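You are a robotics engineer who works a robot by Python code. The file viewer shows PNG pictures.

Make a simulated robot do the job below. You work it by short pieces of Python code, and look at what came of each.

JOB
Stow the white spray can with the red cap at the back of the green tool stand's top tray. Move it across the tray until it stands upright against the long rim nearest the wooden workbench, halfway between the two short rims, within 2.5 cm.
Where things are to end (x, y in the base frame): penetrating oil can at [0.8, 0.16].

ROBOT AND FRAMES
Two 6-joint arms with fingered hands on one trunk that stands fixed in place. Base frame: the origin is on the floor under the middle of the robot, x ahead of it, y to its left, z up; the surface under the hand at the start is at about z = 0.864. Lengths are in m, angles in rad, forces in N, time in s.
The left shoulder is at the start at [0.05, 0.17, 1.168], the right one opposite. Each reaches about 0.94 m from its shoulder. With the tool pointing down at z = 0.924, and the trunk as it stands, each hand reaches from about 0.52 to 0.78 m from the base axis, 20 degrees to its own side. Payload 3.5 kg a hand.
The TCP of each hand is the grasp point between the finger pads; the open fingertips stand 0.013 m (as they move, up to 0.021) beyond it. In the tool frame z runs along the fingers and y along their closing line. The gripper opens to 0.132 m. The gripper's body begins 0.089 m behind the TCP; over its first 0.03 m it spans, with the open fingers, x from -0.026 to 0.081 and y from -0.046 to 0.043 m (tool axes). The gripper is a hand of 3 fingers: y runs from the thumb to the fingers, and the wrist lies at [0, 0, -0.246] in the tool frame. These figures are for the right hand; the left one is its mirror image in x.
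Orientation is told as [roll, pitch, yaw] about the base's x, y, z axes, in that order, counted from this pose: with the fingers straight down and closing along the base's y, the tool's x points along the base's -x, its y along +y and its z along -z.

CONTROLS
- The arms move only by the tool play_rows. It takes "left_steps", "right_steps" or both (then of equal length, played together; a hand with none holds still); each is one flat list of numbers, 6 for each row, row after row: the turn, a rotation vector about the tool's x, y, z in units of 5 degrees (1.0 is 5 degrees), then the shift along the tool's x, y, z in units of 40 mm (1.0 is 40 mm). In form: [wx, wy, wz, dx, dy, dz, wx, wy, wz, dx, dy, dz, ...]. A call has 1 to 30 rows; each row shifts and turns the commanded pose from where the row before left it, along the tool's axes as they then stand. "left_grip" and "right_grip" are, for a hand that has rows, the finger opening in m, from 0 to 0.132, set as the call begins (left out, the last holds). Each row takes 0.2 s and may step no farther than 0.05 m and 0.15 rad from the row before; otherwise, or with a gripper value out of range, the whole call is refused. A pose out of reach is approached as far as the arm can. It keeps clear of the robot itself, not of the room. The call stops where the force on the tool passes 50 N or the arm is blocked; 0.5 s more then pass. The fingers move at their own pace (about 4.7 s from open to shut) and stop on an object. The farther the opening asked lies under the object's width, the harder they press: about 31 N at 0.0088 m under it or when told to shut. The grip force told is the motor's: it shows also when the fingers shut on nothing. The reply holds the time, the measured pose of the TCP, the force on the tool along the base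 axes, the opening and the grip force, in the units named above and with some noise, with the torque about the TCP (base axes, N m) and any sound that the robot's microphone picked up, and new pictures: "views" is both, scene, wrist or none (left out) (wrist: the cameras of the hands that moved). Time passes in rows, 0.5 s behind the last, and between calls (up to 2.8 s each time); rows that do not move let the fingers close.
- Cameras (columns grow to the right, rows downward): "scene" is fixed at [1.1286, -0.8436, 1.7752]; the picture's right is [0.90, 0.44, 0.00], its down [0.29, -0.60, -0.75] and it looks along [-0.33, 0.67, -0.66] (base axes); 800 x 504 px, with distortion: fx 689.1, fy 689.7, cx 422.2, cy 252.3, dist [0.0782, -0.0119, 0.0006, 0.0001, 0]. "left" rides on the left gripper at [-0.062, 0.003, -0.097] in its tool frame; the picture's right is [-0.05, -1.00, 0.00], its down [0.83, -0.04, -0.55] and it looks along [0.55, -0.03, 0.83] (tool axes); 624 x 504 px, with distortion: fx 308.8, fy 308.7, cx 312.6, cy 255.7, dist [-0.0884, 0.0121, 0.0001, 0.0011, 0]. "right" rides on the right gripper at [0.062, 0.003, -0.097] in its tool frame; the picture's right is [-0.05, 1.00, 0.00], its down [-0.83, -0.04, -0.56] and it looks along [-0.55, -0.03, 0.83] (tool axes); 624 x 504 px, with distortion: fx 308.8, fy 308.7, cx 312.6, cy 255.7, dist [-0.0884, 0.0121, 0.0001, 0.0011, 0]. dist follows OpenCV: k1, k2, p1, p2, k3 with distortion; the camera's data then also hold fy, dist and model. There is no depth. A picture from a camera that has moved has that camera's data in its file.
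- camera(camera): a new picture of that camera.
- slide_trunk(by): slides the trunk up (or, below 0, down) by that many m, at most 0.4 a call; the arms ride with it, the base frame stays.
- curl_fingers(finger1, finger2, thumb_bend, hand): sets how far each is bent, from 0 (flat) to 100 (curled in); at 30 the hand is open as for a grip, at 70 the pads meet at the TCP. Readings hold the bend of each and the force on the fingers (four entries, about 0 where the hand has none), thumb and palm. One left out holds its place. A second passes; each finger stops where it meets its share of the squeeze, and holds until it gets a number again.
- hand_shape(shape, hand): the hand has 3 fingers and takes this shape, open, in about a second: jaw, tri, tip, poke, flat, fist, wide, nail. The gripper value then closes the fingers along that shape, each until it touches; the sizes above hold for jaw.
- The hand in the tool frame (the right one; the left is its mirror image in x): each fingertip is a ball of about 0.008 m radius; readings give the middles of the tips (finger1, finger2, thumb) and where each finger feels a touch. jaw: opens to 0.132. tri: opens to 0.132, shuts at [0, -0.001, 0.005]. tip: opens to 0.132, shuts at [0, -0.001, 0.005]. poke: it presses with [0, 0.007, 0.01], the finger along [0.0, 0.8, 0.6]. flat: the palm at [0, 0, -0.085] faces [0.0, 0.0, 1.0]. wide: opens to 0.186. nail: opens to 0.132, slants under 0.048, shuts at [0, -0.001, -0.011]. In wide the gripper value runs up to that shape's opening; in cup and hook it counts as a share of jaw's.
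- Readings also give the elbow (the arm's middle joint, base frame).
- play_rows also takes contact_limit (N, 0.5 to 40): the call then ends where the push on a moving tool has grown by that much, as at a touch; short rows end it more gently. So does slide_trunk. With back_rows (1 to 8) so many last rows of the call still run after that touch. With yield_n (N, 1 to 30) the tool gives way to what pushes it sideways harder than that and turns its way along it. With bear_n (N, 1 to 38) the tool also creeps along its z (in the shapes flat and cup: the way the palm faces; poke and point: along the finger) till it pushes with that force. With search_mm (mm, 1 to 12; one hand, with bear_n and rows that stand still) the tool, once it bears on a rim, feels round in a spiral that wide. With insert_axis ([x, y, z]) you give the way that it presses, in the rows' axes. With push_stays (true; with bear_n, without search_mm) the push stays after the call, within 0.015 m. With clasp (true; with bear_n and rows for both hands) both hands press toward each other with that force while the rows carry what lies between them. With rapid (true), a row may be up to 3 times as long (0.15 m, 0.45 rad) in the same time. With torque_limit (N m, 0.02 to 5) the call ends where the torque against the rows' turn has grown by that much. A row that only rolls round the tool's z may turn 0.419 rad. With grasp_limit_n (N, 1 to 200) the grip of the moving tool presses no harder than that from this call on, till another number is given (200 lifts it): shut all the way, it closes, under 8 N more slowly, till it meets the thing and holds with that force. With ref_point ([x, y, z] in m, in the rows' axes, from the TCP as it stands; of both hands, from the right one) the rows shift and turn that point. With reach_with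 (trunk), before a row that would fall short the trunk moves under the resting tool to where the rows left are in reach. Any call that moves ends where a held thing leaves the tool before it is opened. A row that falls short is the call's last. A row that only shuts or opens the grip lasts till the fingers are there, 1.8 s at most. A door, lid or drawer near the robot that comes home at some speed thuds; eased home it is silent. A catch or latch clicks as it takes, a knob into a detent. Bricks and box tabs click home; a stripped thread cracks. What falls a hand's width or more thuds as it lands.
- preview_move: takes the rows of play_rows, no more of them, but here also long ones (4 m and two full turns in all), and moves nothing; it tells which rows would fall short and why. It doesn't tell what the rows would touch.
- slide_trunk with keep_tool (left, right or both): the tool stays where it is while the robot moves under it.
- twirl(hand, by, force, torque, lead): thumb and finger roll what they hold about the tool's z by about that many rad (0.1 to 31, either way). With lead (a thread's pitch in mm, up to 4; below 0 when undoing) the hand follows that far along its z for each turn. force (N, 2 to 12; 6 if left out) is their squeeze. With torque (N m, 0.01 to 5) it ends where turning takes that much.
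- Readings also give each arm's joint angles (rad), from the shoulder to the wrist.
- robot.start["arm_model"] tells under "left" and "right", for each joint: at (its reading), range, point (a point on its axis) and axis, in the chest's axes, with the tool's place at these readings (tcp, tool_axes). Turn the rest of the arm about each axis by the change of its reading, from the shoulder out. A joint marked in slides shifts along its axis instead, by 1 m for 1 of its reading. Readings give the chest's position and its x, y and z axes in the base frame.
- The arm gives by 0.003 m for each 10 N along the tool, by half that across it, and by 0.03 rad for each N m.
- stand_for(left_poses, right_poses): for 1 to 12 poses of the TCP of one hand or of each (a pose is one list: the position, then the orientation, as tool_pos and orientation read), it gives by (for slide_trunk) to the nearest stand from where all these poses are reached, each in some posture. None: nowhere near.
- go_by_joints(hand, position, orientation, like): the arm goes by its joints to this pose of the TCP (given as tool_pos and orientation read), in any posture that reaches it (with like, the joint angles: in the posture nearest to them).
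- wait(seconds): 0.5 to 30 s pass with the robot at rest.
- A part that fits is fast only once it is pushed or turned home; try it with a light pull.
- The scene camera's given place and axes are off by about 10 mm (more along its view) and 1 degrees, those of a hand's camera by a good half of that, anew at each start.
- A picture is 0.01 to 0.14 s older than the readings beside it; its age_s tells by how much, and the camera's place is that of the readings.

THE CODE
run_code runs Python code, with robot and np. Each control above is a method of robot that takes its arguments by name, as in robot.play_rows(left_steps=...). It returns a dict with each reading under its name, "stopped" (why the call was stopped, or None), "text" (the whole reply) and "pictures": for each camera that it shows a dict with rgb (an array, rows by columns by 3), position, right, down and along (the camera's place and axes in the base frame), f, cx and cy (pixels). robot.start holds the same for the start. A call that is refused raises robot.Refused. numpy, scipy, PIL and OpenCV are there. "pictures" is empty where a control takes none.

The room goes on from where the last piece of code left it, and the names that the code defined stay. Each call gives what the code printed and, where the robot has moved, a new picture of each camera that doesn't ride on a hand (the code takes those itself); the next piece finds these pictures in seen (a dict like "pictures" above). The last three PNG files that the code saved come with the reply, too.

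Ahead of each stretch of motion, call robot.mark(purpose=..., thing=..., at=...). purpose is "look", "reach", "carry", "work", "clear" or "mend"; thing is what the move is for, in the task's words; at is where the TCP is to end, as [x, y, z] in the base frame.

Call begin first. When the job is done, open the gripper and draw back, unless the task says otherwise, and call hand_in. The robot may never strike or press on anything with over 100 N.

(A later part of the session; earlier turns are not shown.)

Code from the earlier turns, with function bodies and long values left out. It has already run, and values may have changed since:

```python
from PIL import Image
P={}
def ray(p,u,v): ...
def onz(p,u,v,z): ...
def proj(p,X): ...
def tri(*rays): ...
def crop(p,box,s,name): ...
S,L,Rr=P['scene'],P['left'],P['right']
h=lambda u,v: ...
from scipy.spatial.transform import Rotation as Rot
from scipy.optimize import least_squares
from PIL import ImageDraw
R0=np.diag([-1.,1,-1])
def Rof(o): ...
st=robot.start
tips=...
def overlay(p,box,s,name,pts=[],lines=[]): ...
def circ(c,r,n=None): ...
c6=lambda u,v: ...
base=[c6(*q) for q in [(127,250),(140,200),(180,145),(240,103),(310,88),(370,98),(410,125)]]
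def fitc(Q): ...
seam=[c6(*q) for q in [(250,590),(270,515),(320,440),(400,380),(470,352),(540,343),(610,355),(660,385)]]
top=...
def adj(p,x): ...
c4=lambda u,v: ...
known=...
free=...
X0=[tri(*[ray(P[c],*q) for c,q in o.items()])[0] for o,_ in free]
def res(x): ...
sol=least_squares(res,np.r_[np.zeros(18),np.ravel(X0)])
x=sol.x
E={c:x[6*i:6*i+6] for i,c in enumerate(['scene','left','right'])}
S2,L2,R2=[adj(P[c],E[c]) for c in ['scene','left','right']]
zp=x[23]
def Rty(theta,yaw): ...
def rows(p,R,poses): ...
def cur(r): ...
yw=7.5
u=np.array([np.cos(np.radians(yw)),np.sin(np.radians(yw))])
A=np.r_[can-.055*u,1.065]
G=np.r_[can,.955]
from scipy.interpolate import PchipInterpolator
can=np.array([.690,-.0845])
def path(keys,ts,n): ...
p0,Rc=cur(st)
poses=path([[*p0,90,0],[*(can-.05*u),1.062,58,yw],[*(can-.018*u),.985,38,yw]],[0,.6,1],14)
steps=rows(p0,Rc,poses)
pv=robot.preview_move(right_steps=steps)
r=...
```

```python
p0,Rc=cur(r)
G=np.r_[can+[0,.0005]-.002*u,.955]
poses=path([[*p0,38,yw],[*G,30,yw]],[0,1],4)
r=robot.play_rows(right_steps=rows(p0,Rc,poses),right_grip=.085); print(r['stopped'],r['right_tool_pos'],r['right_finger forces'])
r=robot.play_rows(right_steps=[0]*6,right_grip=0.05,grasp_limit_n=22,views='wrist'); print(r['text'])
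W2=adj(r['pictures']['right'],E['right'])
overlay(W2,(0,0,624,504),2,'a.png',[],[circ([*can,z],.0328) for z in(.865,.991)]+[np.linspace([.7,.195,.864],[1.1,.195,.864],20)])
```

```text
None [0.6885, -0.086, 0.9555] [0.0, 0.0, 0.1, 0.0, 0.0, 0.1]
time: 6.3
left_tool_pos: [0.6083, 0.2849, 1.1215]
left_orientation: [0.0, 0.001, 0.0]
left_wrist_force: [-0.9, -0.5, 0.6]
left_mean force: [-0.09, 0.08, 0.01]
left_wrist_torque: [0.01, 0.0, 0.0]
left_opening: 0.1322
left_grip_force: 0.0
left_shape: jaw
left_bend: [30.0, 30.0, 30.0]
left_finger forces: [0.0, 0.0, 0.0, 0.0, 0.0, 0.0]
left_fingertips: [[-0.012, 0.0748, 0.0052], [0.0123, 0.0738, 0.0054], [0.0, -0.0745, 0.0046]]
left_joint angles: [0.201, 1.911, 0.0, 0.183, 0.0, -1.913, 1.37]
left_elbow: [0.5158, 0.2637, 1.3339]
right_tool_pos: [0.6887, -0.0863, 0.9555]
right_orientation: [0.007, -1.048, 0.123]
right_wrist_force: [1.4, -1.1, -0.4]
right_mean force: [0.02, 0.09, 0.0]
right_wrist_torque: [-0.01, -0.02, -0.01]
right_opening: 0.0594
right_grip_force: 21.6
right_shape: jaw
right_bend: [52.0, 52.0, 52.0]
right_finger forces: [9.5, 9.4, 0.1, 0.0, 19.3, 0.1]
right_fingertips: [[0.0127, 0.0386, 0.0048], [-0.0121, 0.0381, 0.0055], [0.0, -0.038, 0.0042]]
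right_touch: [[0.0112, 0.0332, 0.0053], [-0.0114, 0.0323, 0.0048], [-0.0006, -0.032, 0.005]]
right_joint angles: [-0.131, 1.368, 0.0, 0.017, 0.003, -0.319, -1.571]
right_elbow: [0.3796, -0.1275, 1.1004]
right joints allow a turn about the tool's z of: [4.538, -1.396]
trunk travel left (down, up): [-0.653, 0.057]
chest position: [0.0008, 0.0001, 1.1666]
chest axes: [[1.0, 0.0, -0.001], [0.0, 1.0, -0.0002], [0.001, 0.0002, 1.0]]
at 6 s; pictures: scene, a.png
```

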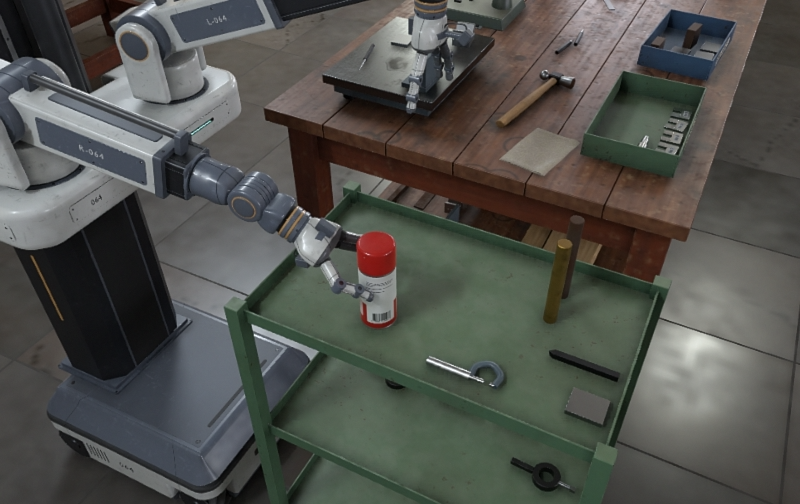

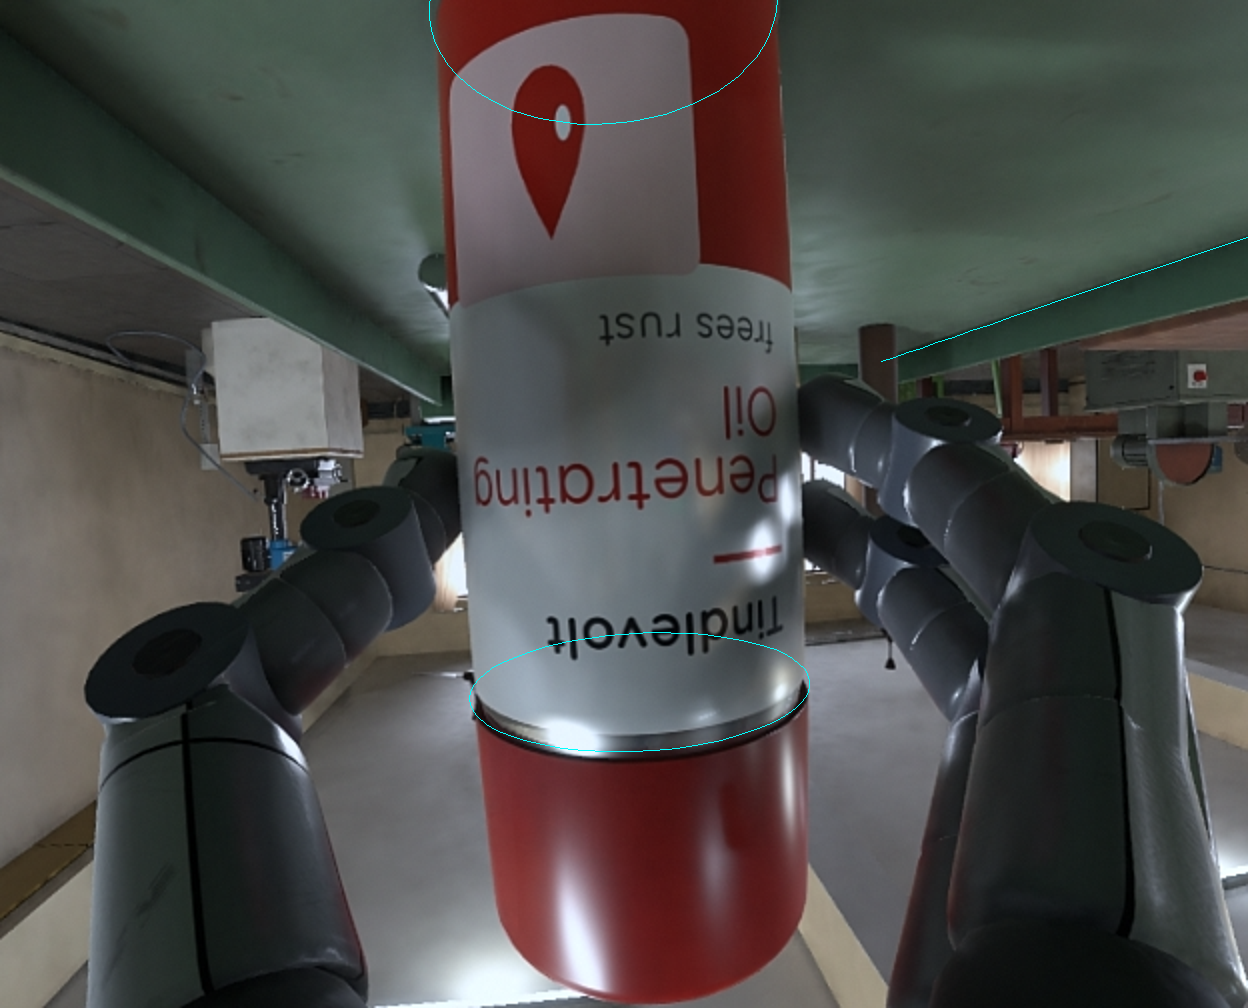

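```python
p0,Rc=cur(r); zg=p0[2]
yw2=23.0; u2=np.array([np.cos(np.radians(yw2)),np.sin(np.radians(yw2))])
T=np.array([.8,.148])-.002*u2
d=T-p0[:2]
poses=path([[*p0,30,yw],[*(p0[:2]+.03*d),zg+.011,30,yw+.5],[*(p0[:2]+.55*d),zg+.014,30,yw+.55*(yw2-yw)],[*T,zg+.007,30,yw2]],[0,.13,.6,1],14)
robot.mark(purpose='carry',thing='white spray can with the red cap',at=[.798,.16,.955])
r=robot.play_rows(right_steps=rows(p0,Rc,poses),views='wrist'); print('\n'.join(l for l in r['text'].split('\n') if not l.startswith('left')))
W3=adj(r['pictures']['right'],E['right'])
c=np.array(r['right_tool_pos'][:2])+.002*u2; dz=r['right_tool_pos'][2]-zg
overlay(W3,(0,0,624,504),2,'a.png',[],[circ([*c,z+dz],.0328) for z in(.865,.991)]+[np.linspace([.72,.195,z],[1.1,.195,z],20) for z in(.864,.894)])
```

```text
time: 9.6
right_tool_pos: [0.7993, 0.1474, 0.9618]
right_orientation: [-0.004, -1.047, 0.402]
right_wrist_force: [0.3, 0.1, -3.2]
right_wrist_torque: [-0.02, 0.01, 0.03]
right_opening: 0.0589
right_grip_force: 21.9
right_shape: jaw
right_bend: [52.0, 52.0, 52.0]
right_finger forces: [10.1, 10.4, 0.1, 0.0, 20.2, 0.0]
right_fingertips: [[0.0127, 0.0386, 0.0048], [-0.0121, 0.0381, 0.0055], [0.0, -0.038, 0.0042]]
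right_touch: [[0.0113, 0.0331, 0.005], [-0.0106, 0.0328, 0.005], [0.0004, -0.0324, 0.004]]
right_joint angles: [-0.4, 1.435, 0.0, 0.185, -0.002, -0.386, -1.571]
right_elbow: [0.5126, 0.0229, 1.0985]
right joints allow a turn about the tool's z of: [4.538, -1.396]
trunk travel left (down, up): [-0.653, 0.057]
chest position: [0.0011, 0.0005, 1.1666]
chest axes: [[1.0, 0.0, -0.0013], [0.0, 1.0, -0.0005], [0.0013, 0.0005, 1.0]]
at 10 s; pictures: scene, a.png
```

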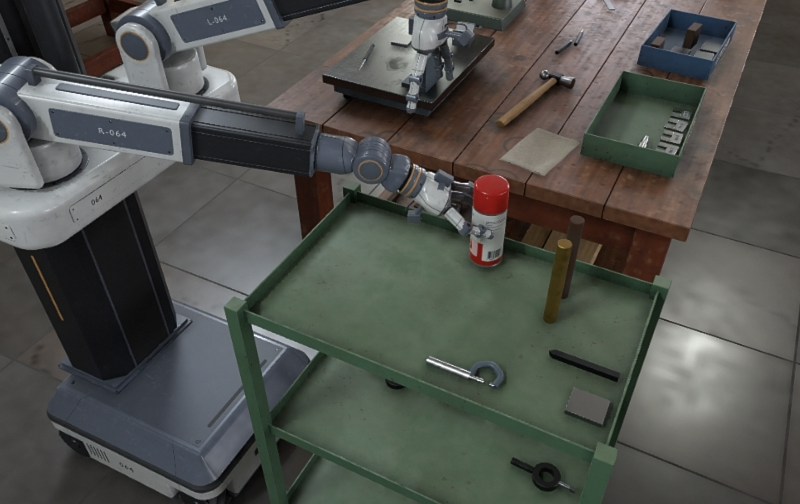

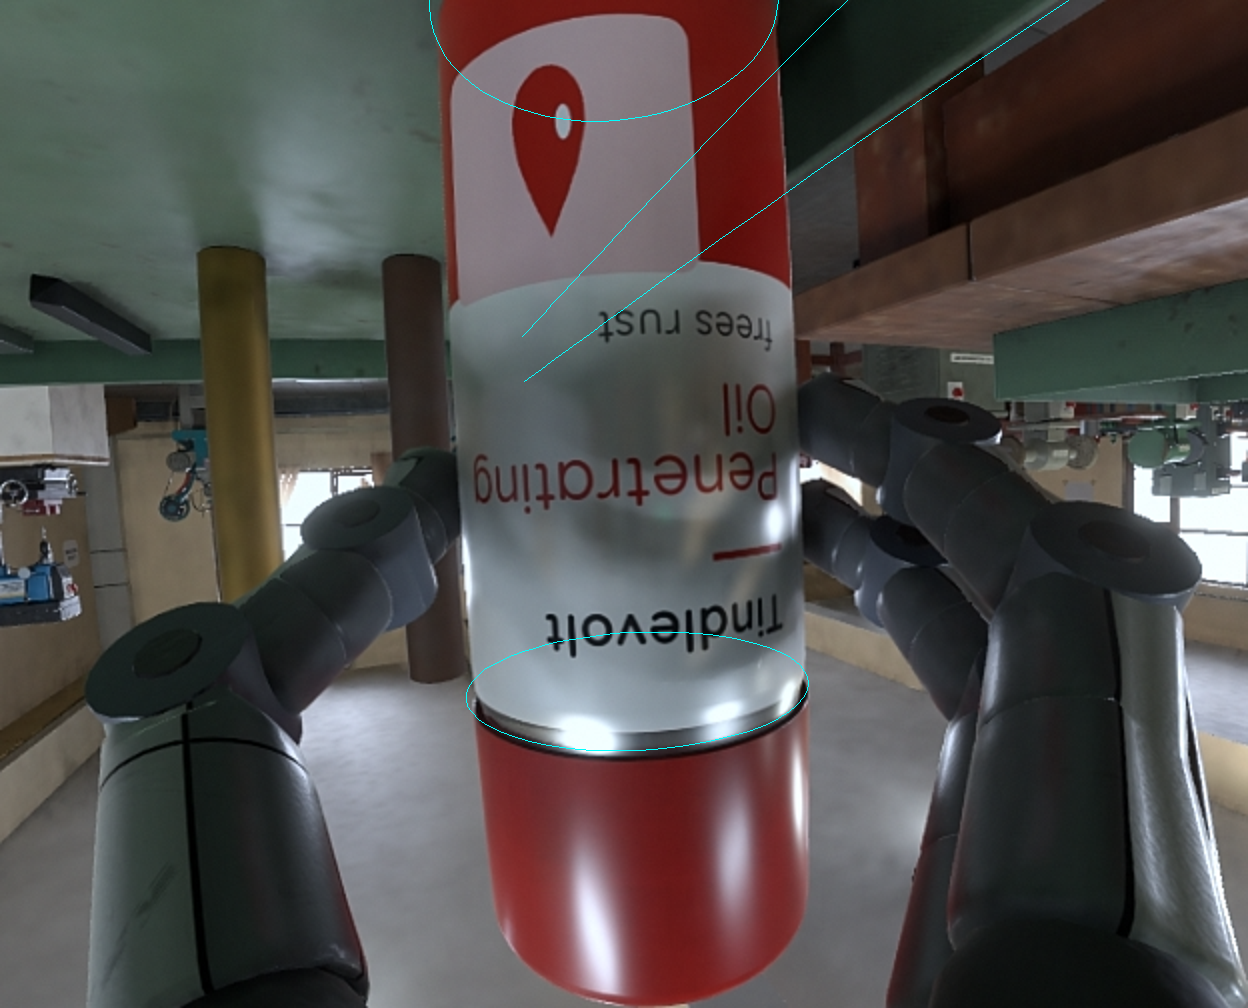

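```python
def show(r): print('\n'.join(l for l in r['text'].split('\n') if not l.startswith(('left','chest','trunk'))))
p0,Rc=cur(r)
end=np.array([.798,.1625,zg+.002])
fr=[.2,.4,.58,.72,.82,.91,1]
poses=[(p0+f*(end-p0),Rty(30,yw2)) for f in fr]
r=robot.play_rows(right_steps=rows(p0,Rc,poses),contact_limit=2.0,views='wrist'); print(r['stopped']); show(r)
W4=adj(r['pictures']['right'],E['right'])
c=np.array(r['right_tool_pos'][:2])+.002*u2; dz=r['right_tool_pos'][2]-zg
overlay(W4,(0,0,624,504),2,'a.png',[],[circ([*c,z+dz],.0328) for z in(.865,.991)]+[np.linspace([.72,.195,z],[1.1,.195,z],20) for z in(.864,.894)])
```

```text
None
time: 11.3
right_tool_pos: [0.7957, 0.1614, 0.958]
right_orientation: [-0.007, -1.048, 0.405]
right_wrist_force: [-0.3, -2.2, -2.0]
right_wrist_torque: [-0.08, -0.03, 0.0]
right_opening: 0.0589
right_grip_force: 21.5
right_shape: jaw
right_bend: [52.0, 52.0, 52.0]
right_finger forces: [10.1, 10.2, 0.0, 0.0, 21.7, 0.0]
right_fingertips: [[0.0127, 0.0386, 0.0048], [-0.0121, 0.0381, 0.0055], [0.0, -0.038, 0.0042]]
right_touch: [[0.0111, 0.0328, 0.0057], [-0.0112, 0.0324, 0.0048], [0.0004, -0.0318, 0.0048]]
right_joint angles: [-0.426, 1.429, 0.0, 0.188, -0.065, -0.382, -1.501]
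right_elbow: [0.5128, 0.0377, 1.0963]
right joints allow a turn about the tool's z of: [4.538, -1.396]
at 11 s; pictures: scene, a.png
```

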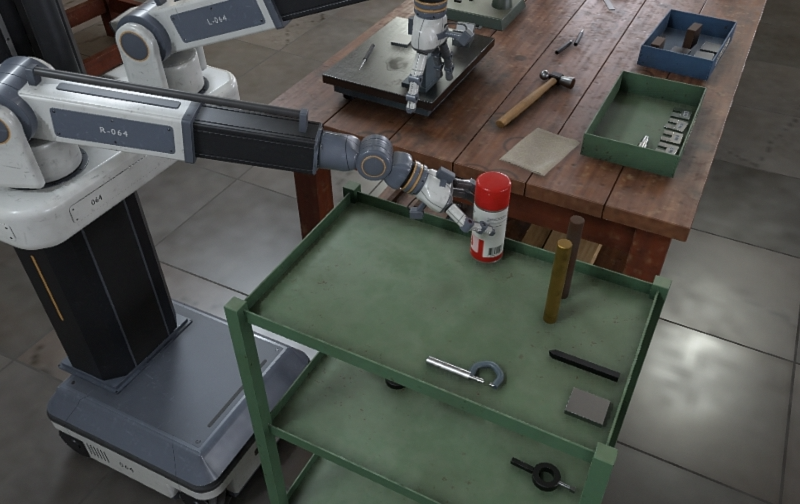

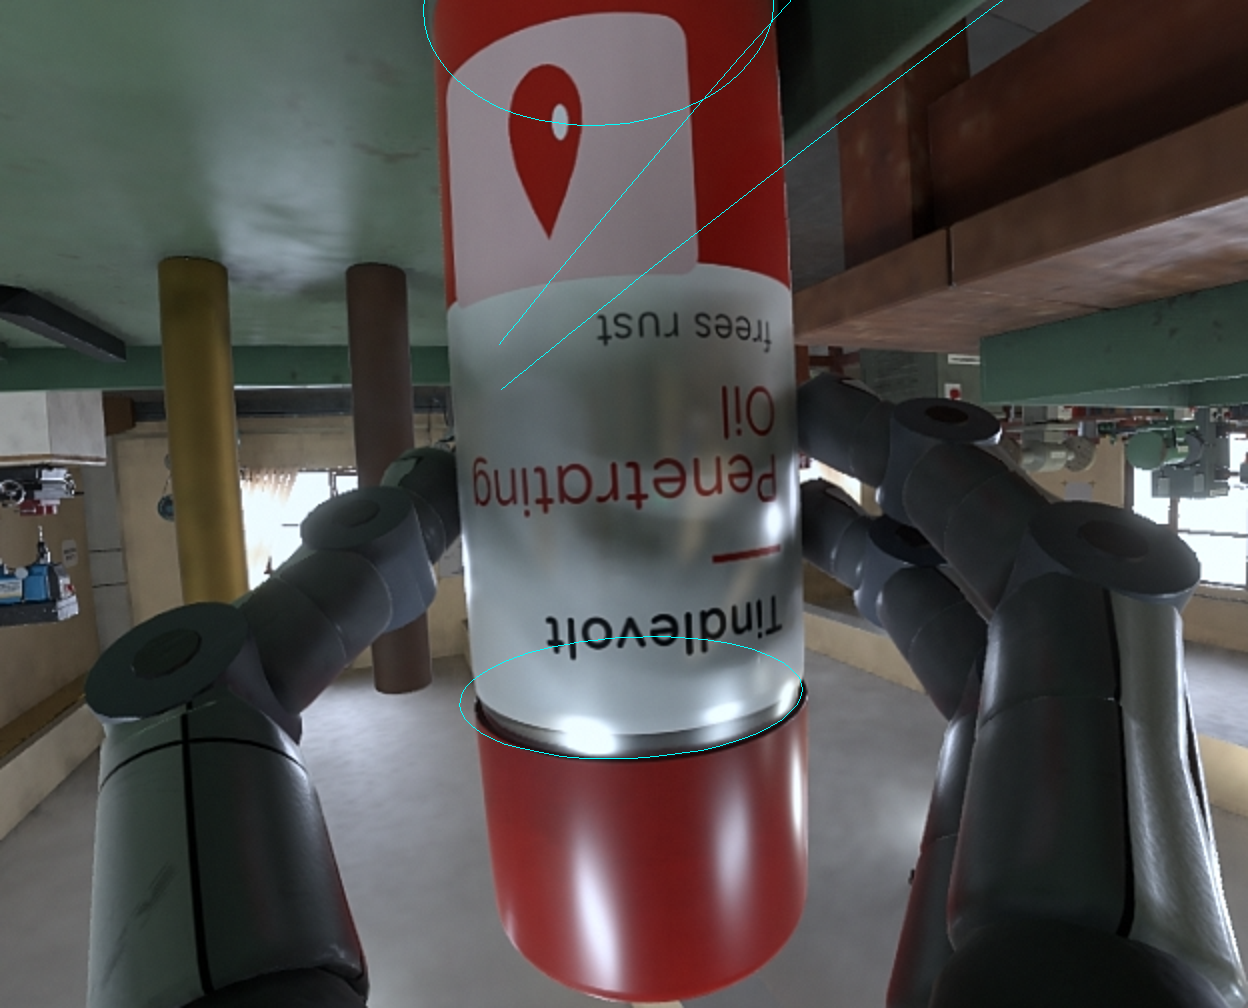

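```python
p0,Rc=cur(r)
poses=[(p0+np.array([0,-.0002,-.0016])*k,Rc) for k in (1,2)]
r=robot.play_rows(right_steps=rows(p0,Rc,poses),contact_limit=5.0); print(r['stopped']); show(r)
```

```text
None
time: 12.2
right_tool_pos: [0.7951, 0.1612, 0.9553]
right_orientation: [-0.005, -1.048, 0.405]
right_wrist_force: [0.1, -1.8, -0.4]
right_wrist_torque: [-0.02, 0.01, 0.0]
right_opening: 0.0588
right_grip_force: 21.5
right_shape: jaw
right_bend: [52.0, 52.0, 52.0]
right_finger forces: [10.3, 10.3, 0.1, 0.0, 22.2, 0.0]
right_fingertips: [[0.0127, 0.0386, 0.0048], [-0.0121, 0.0381, 0.0055], [0.0, -0.038, 0.0042]]
right_touch: [[0.011, 0.0331, 0.0058], [-0.0107, 0.0325, 0.0046], [0.0006, -0.0327, 0.0043]]
right_joint angles: [-0.426, 1.426, 0.0, 0.188, -0.063, -0.377, -1.503]
right_elbow: [0.5082, 0.036, 1.0957]
right joints allow a turn about the tool's z of: [4.538, -1.396]
at 12 s; pictures: scene
```

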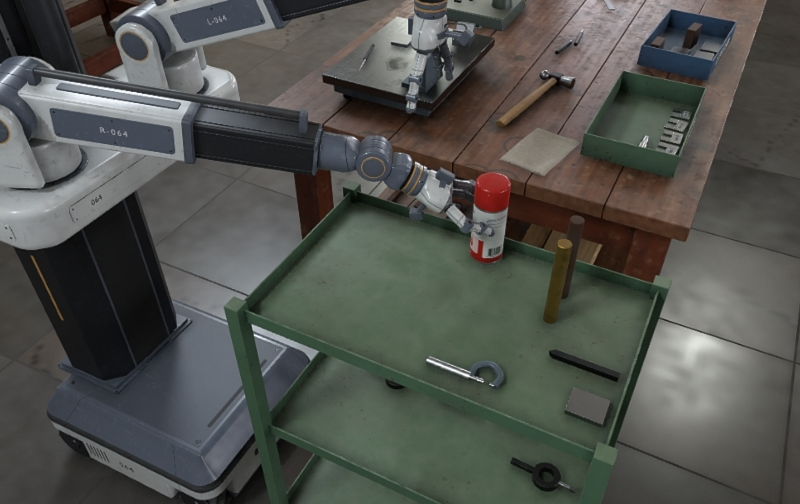

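```python
p0,Rc=cur(r)
end=p0-.135*Rc[:,2]
robot.mark(purpose='clear',thing='white spray can with the red cap',at=[float(v) for v in end])
r=robot.play_rows(right_steps=[0]*6,right_grip=.095); print(r['stopped'],r['right_opening'],r['right_finger forces'])
if r['right_opening']>.085 and max(r['right_finger forces'])<1:
    poses=[(p0+f*(end-p0),Rc) for f in (.08,.25,.5,.75,.92,1)]
    r=robot.play_rows(right_steps=rows(p0,Rc,poses),right_grip=.125,views='wrist'); print(r['stopped']); show(r)
    W5=adj(r['pictures']['right'],E['right'])
    S5=adj(robot.camera(camera='scene')['pictures']['scene'],E['scene'])
    ls=[circ([.8,.16,z],.0325) for z in(.865,.991,1.036)]
    overlay(W5,(0,0,624,504),2,'a.png',[],ls)
    overlay(S5,(420,140,620,340),5,'b.png',[],ls)
```

```text
None 0.0928 [0.1, 0.0, 0.0, 0.1, 0.1, 0.0]
None
time: 15.4
right_tool_pos: [0.688, 0.1183, 1.0224]
right_orientation: [-0.002, -1.049, 0.401]
right_wrist_force: [0.8, 0.0, 0.0]
right_wrist_torque: [0.05, 0.01, 0.01]
right_opening: 0.1252
right_grip_force: 0.1
right_shape: jaw
right_bend: [32.0, 32.0, 32.0]
right_finger forces: [0.1, 0.0, 0.0, 0.1, 0.0, 0.1]
right_fingertips: [[0.0118, 0.0704, 0.0052], [-0.0116, 0.0713, 0.0058], [-0.0001, -0.0723, 0.0044]]
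right_joint angles: [-0.433, 1.527, 0.0, 0.066, -0.063, -0.478, -1.499]
right_elbow: [0.4026, -0.0067, 1.1527]
right joints allow a turn about the tool's z of: [4.538, -1.396]
at 15 s; pictures: scene, a.png, b.png
```

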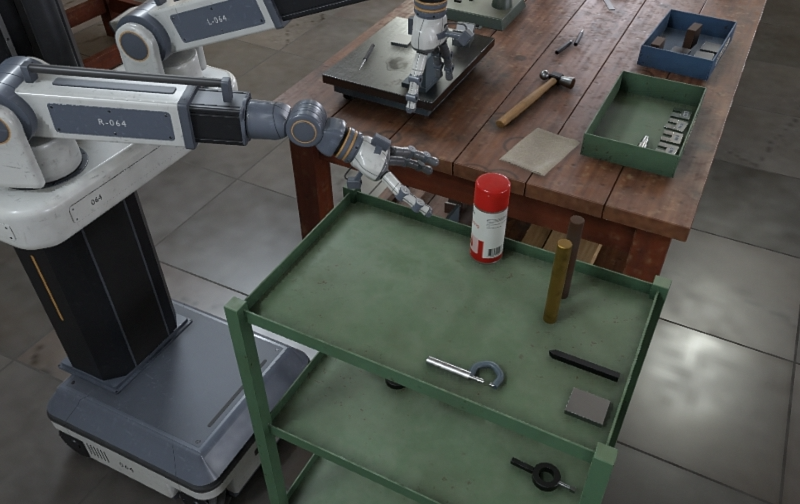

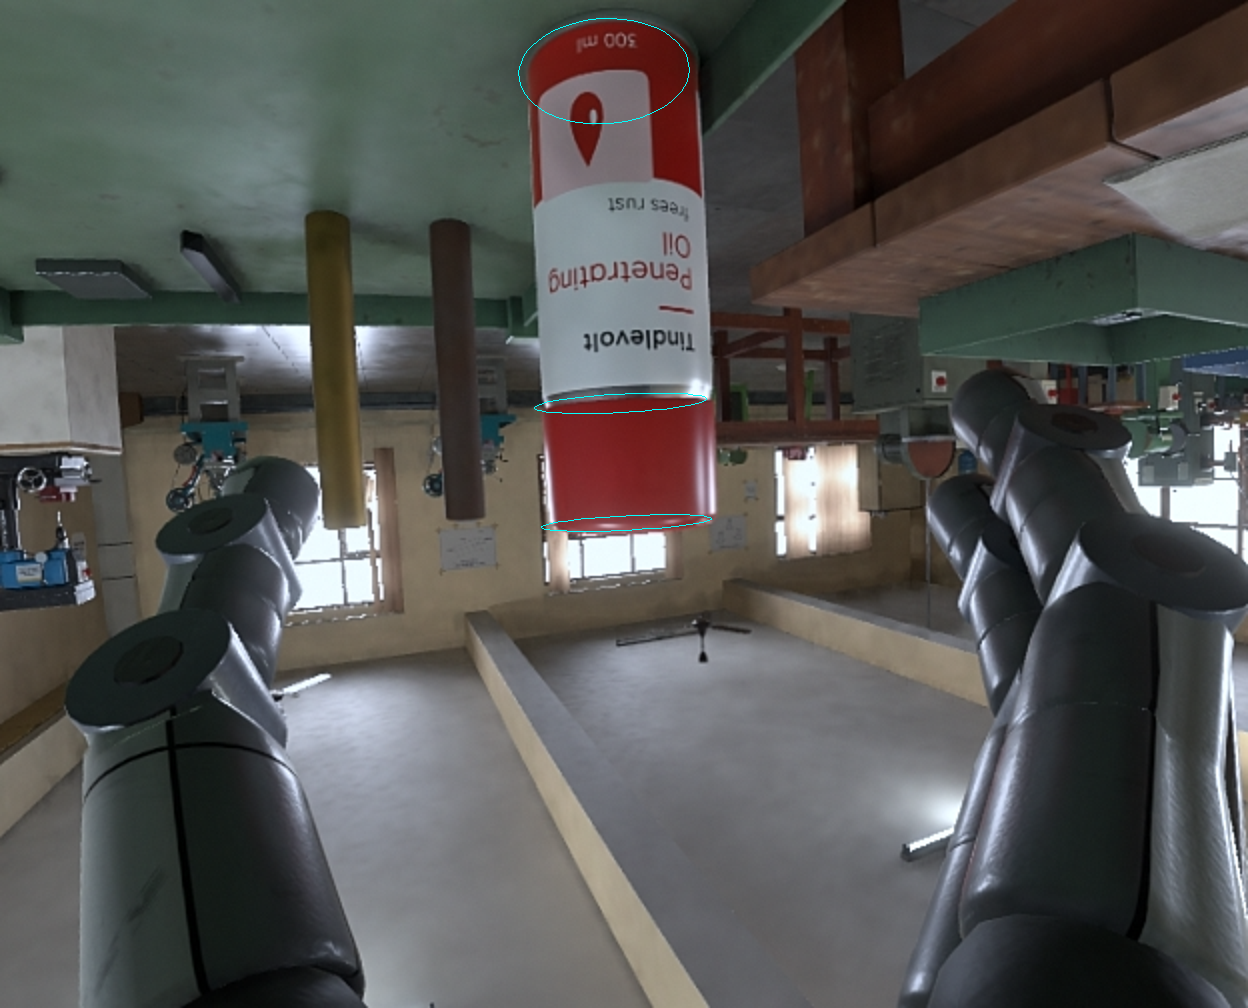

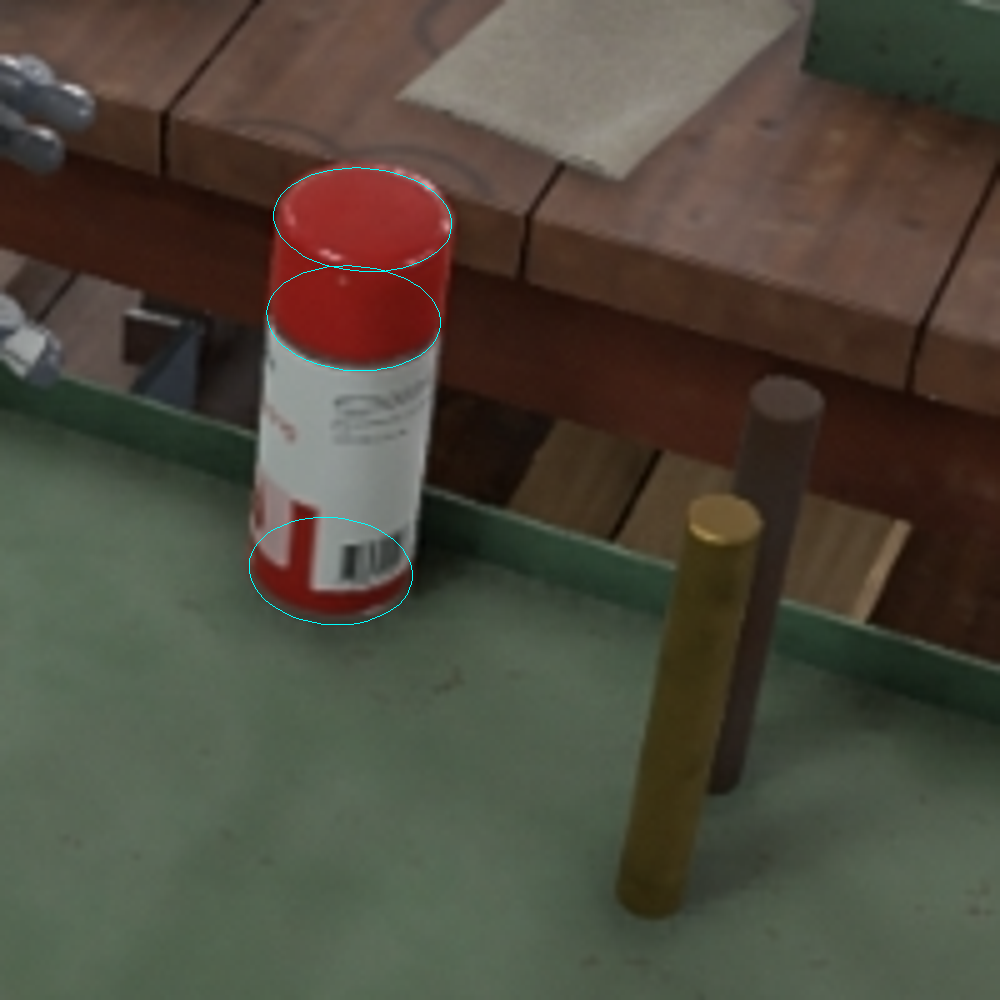

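Request:
hand_in()

```text
Handed in.
```

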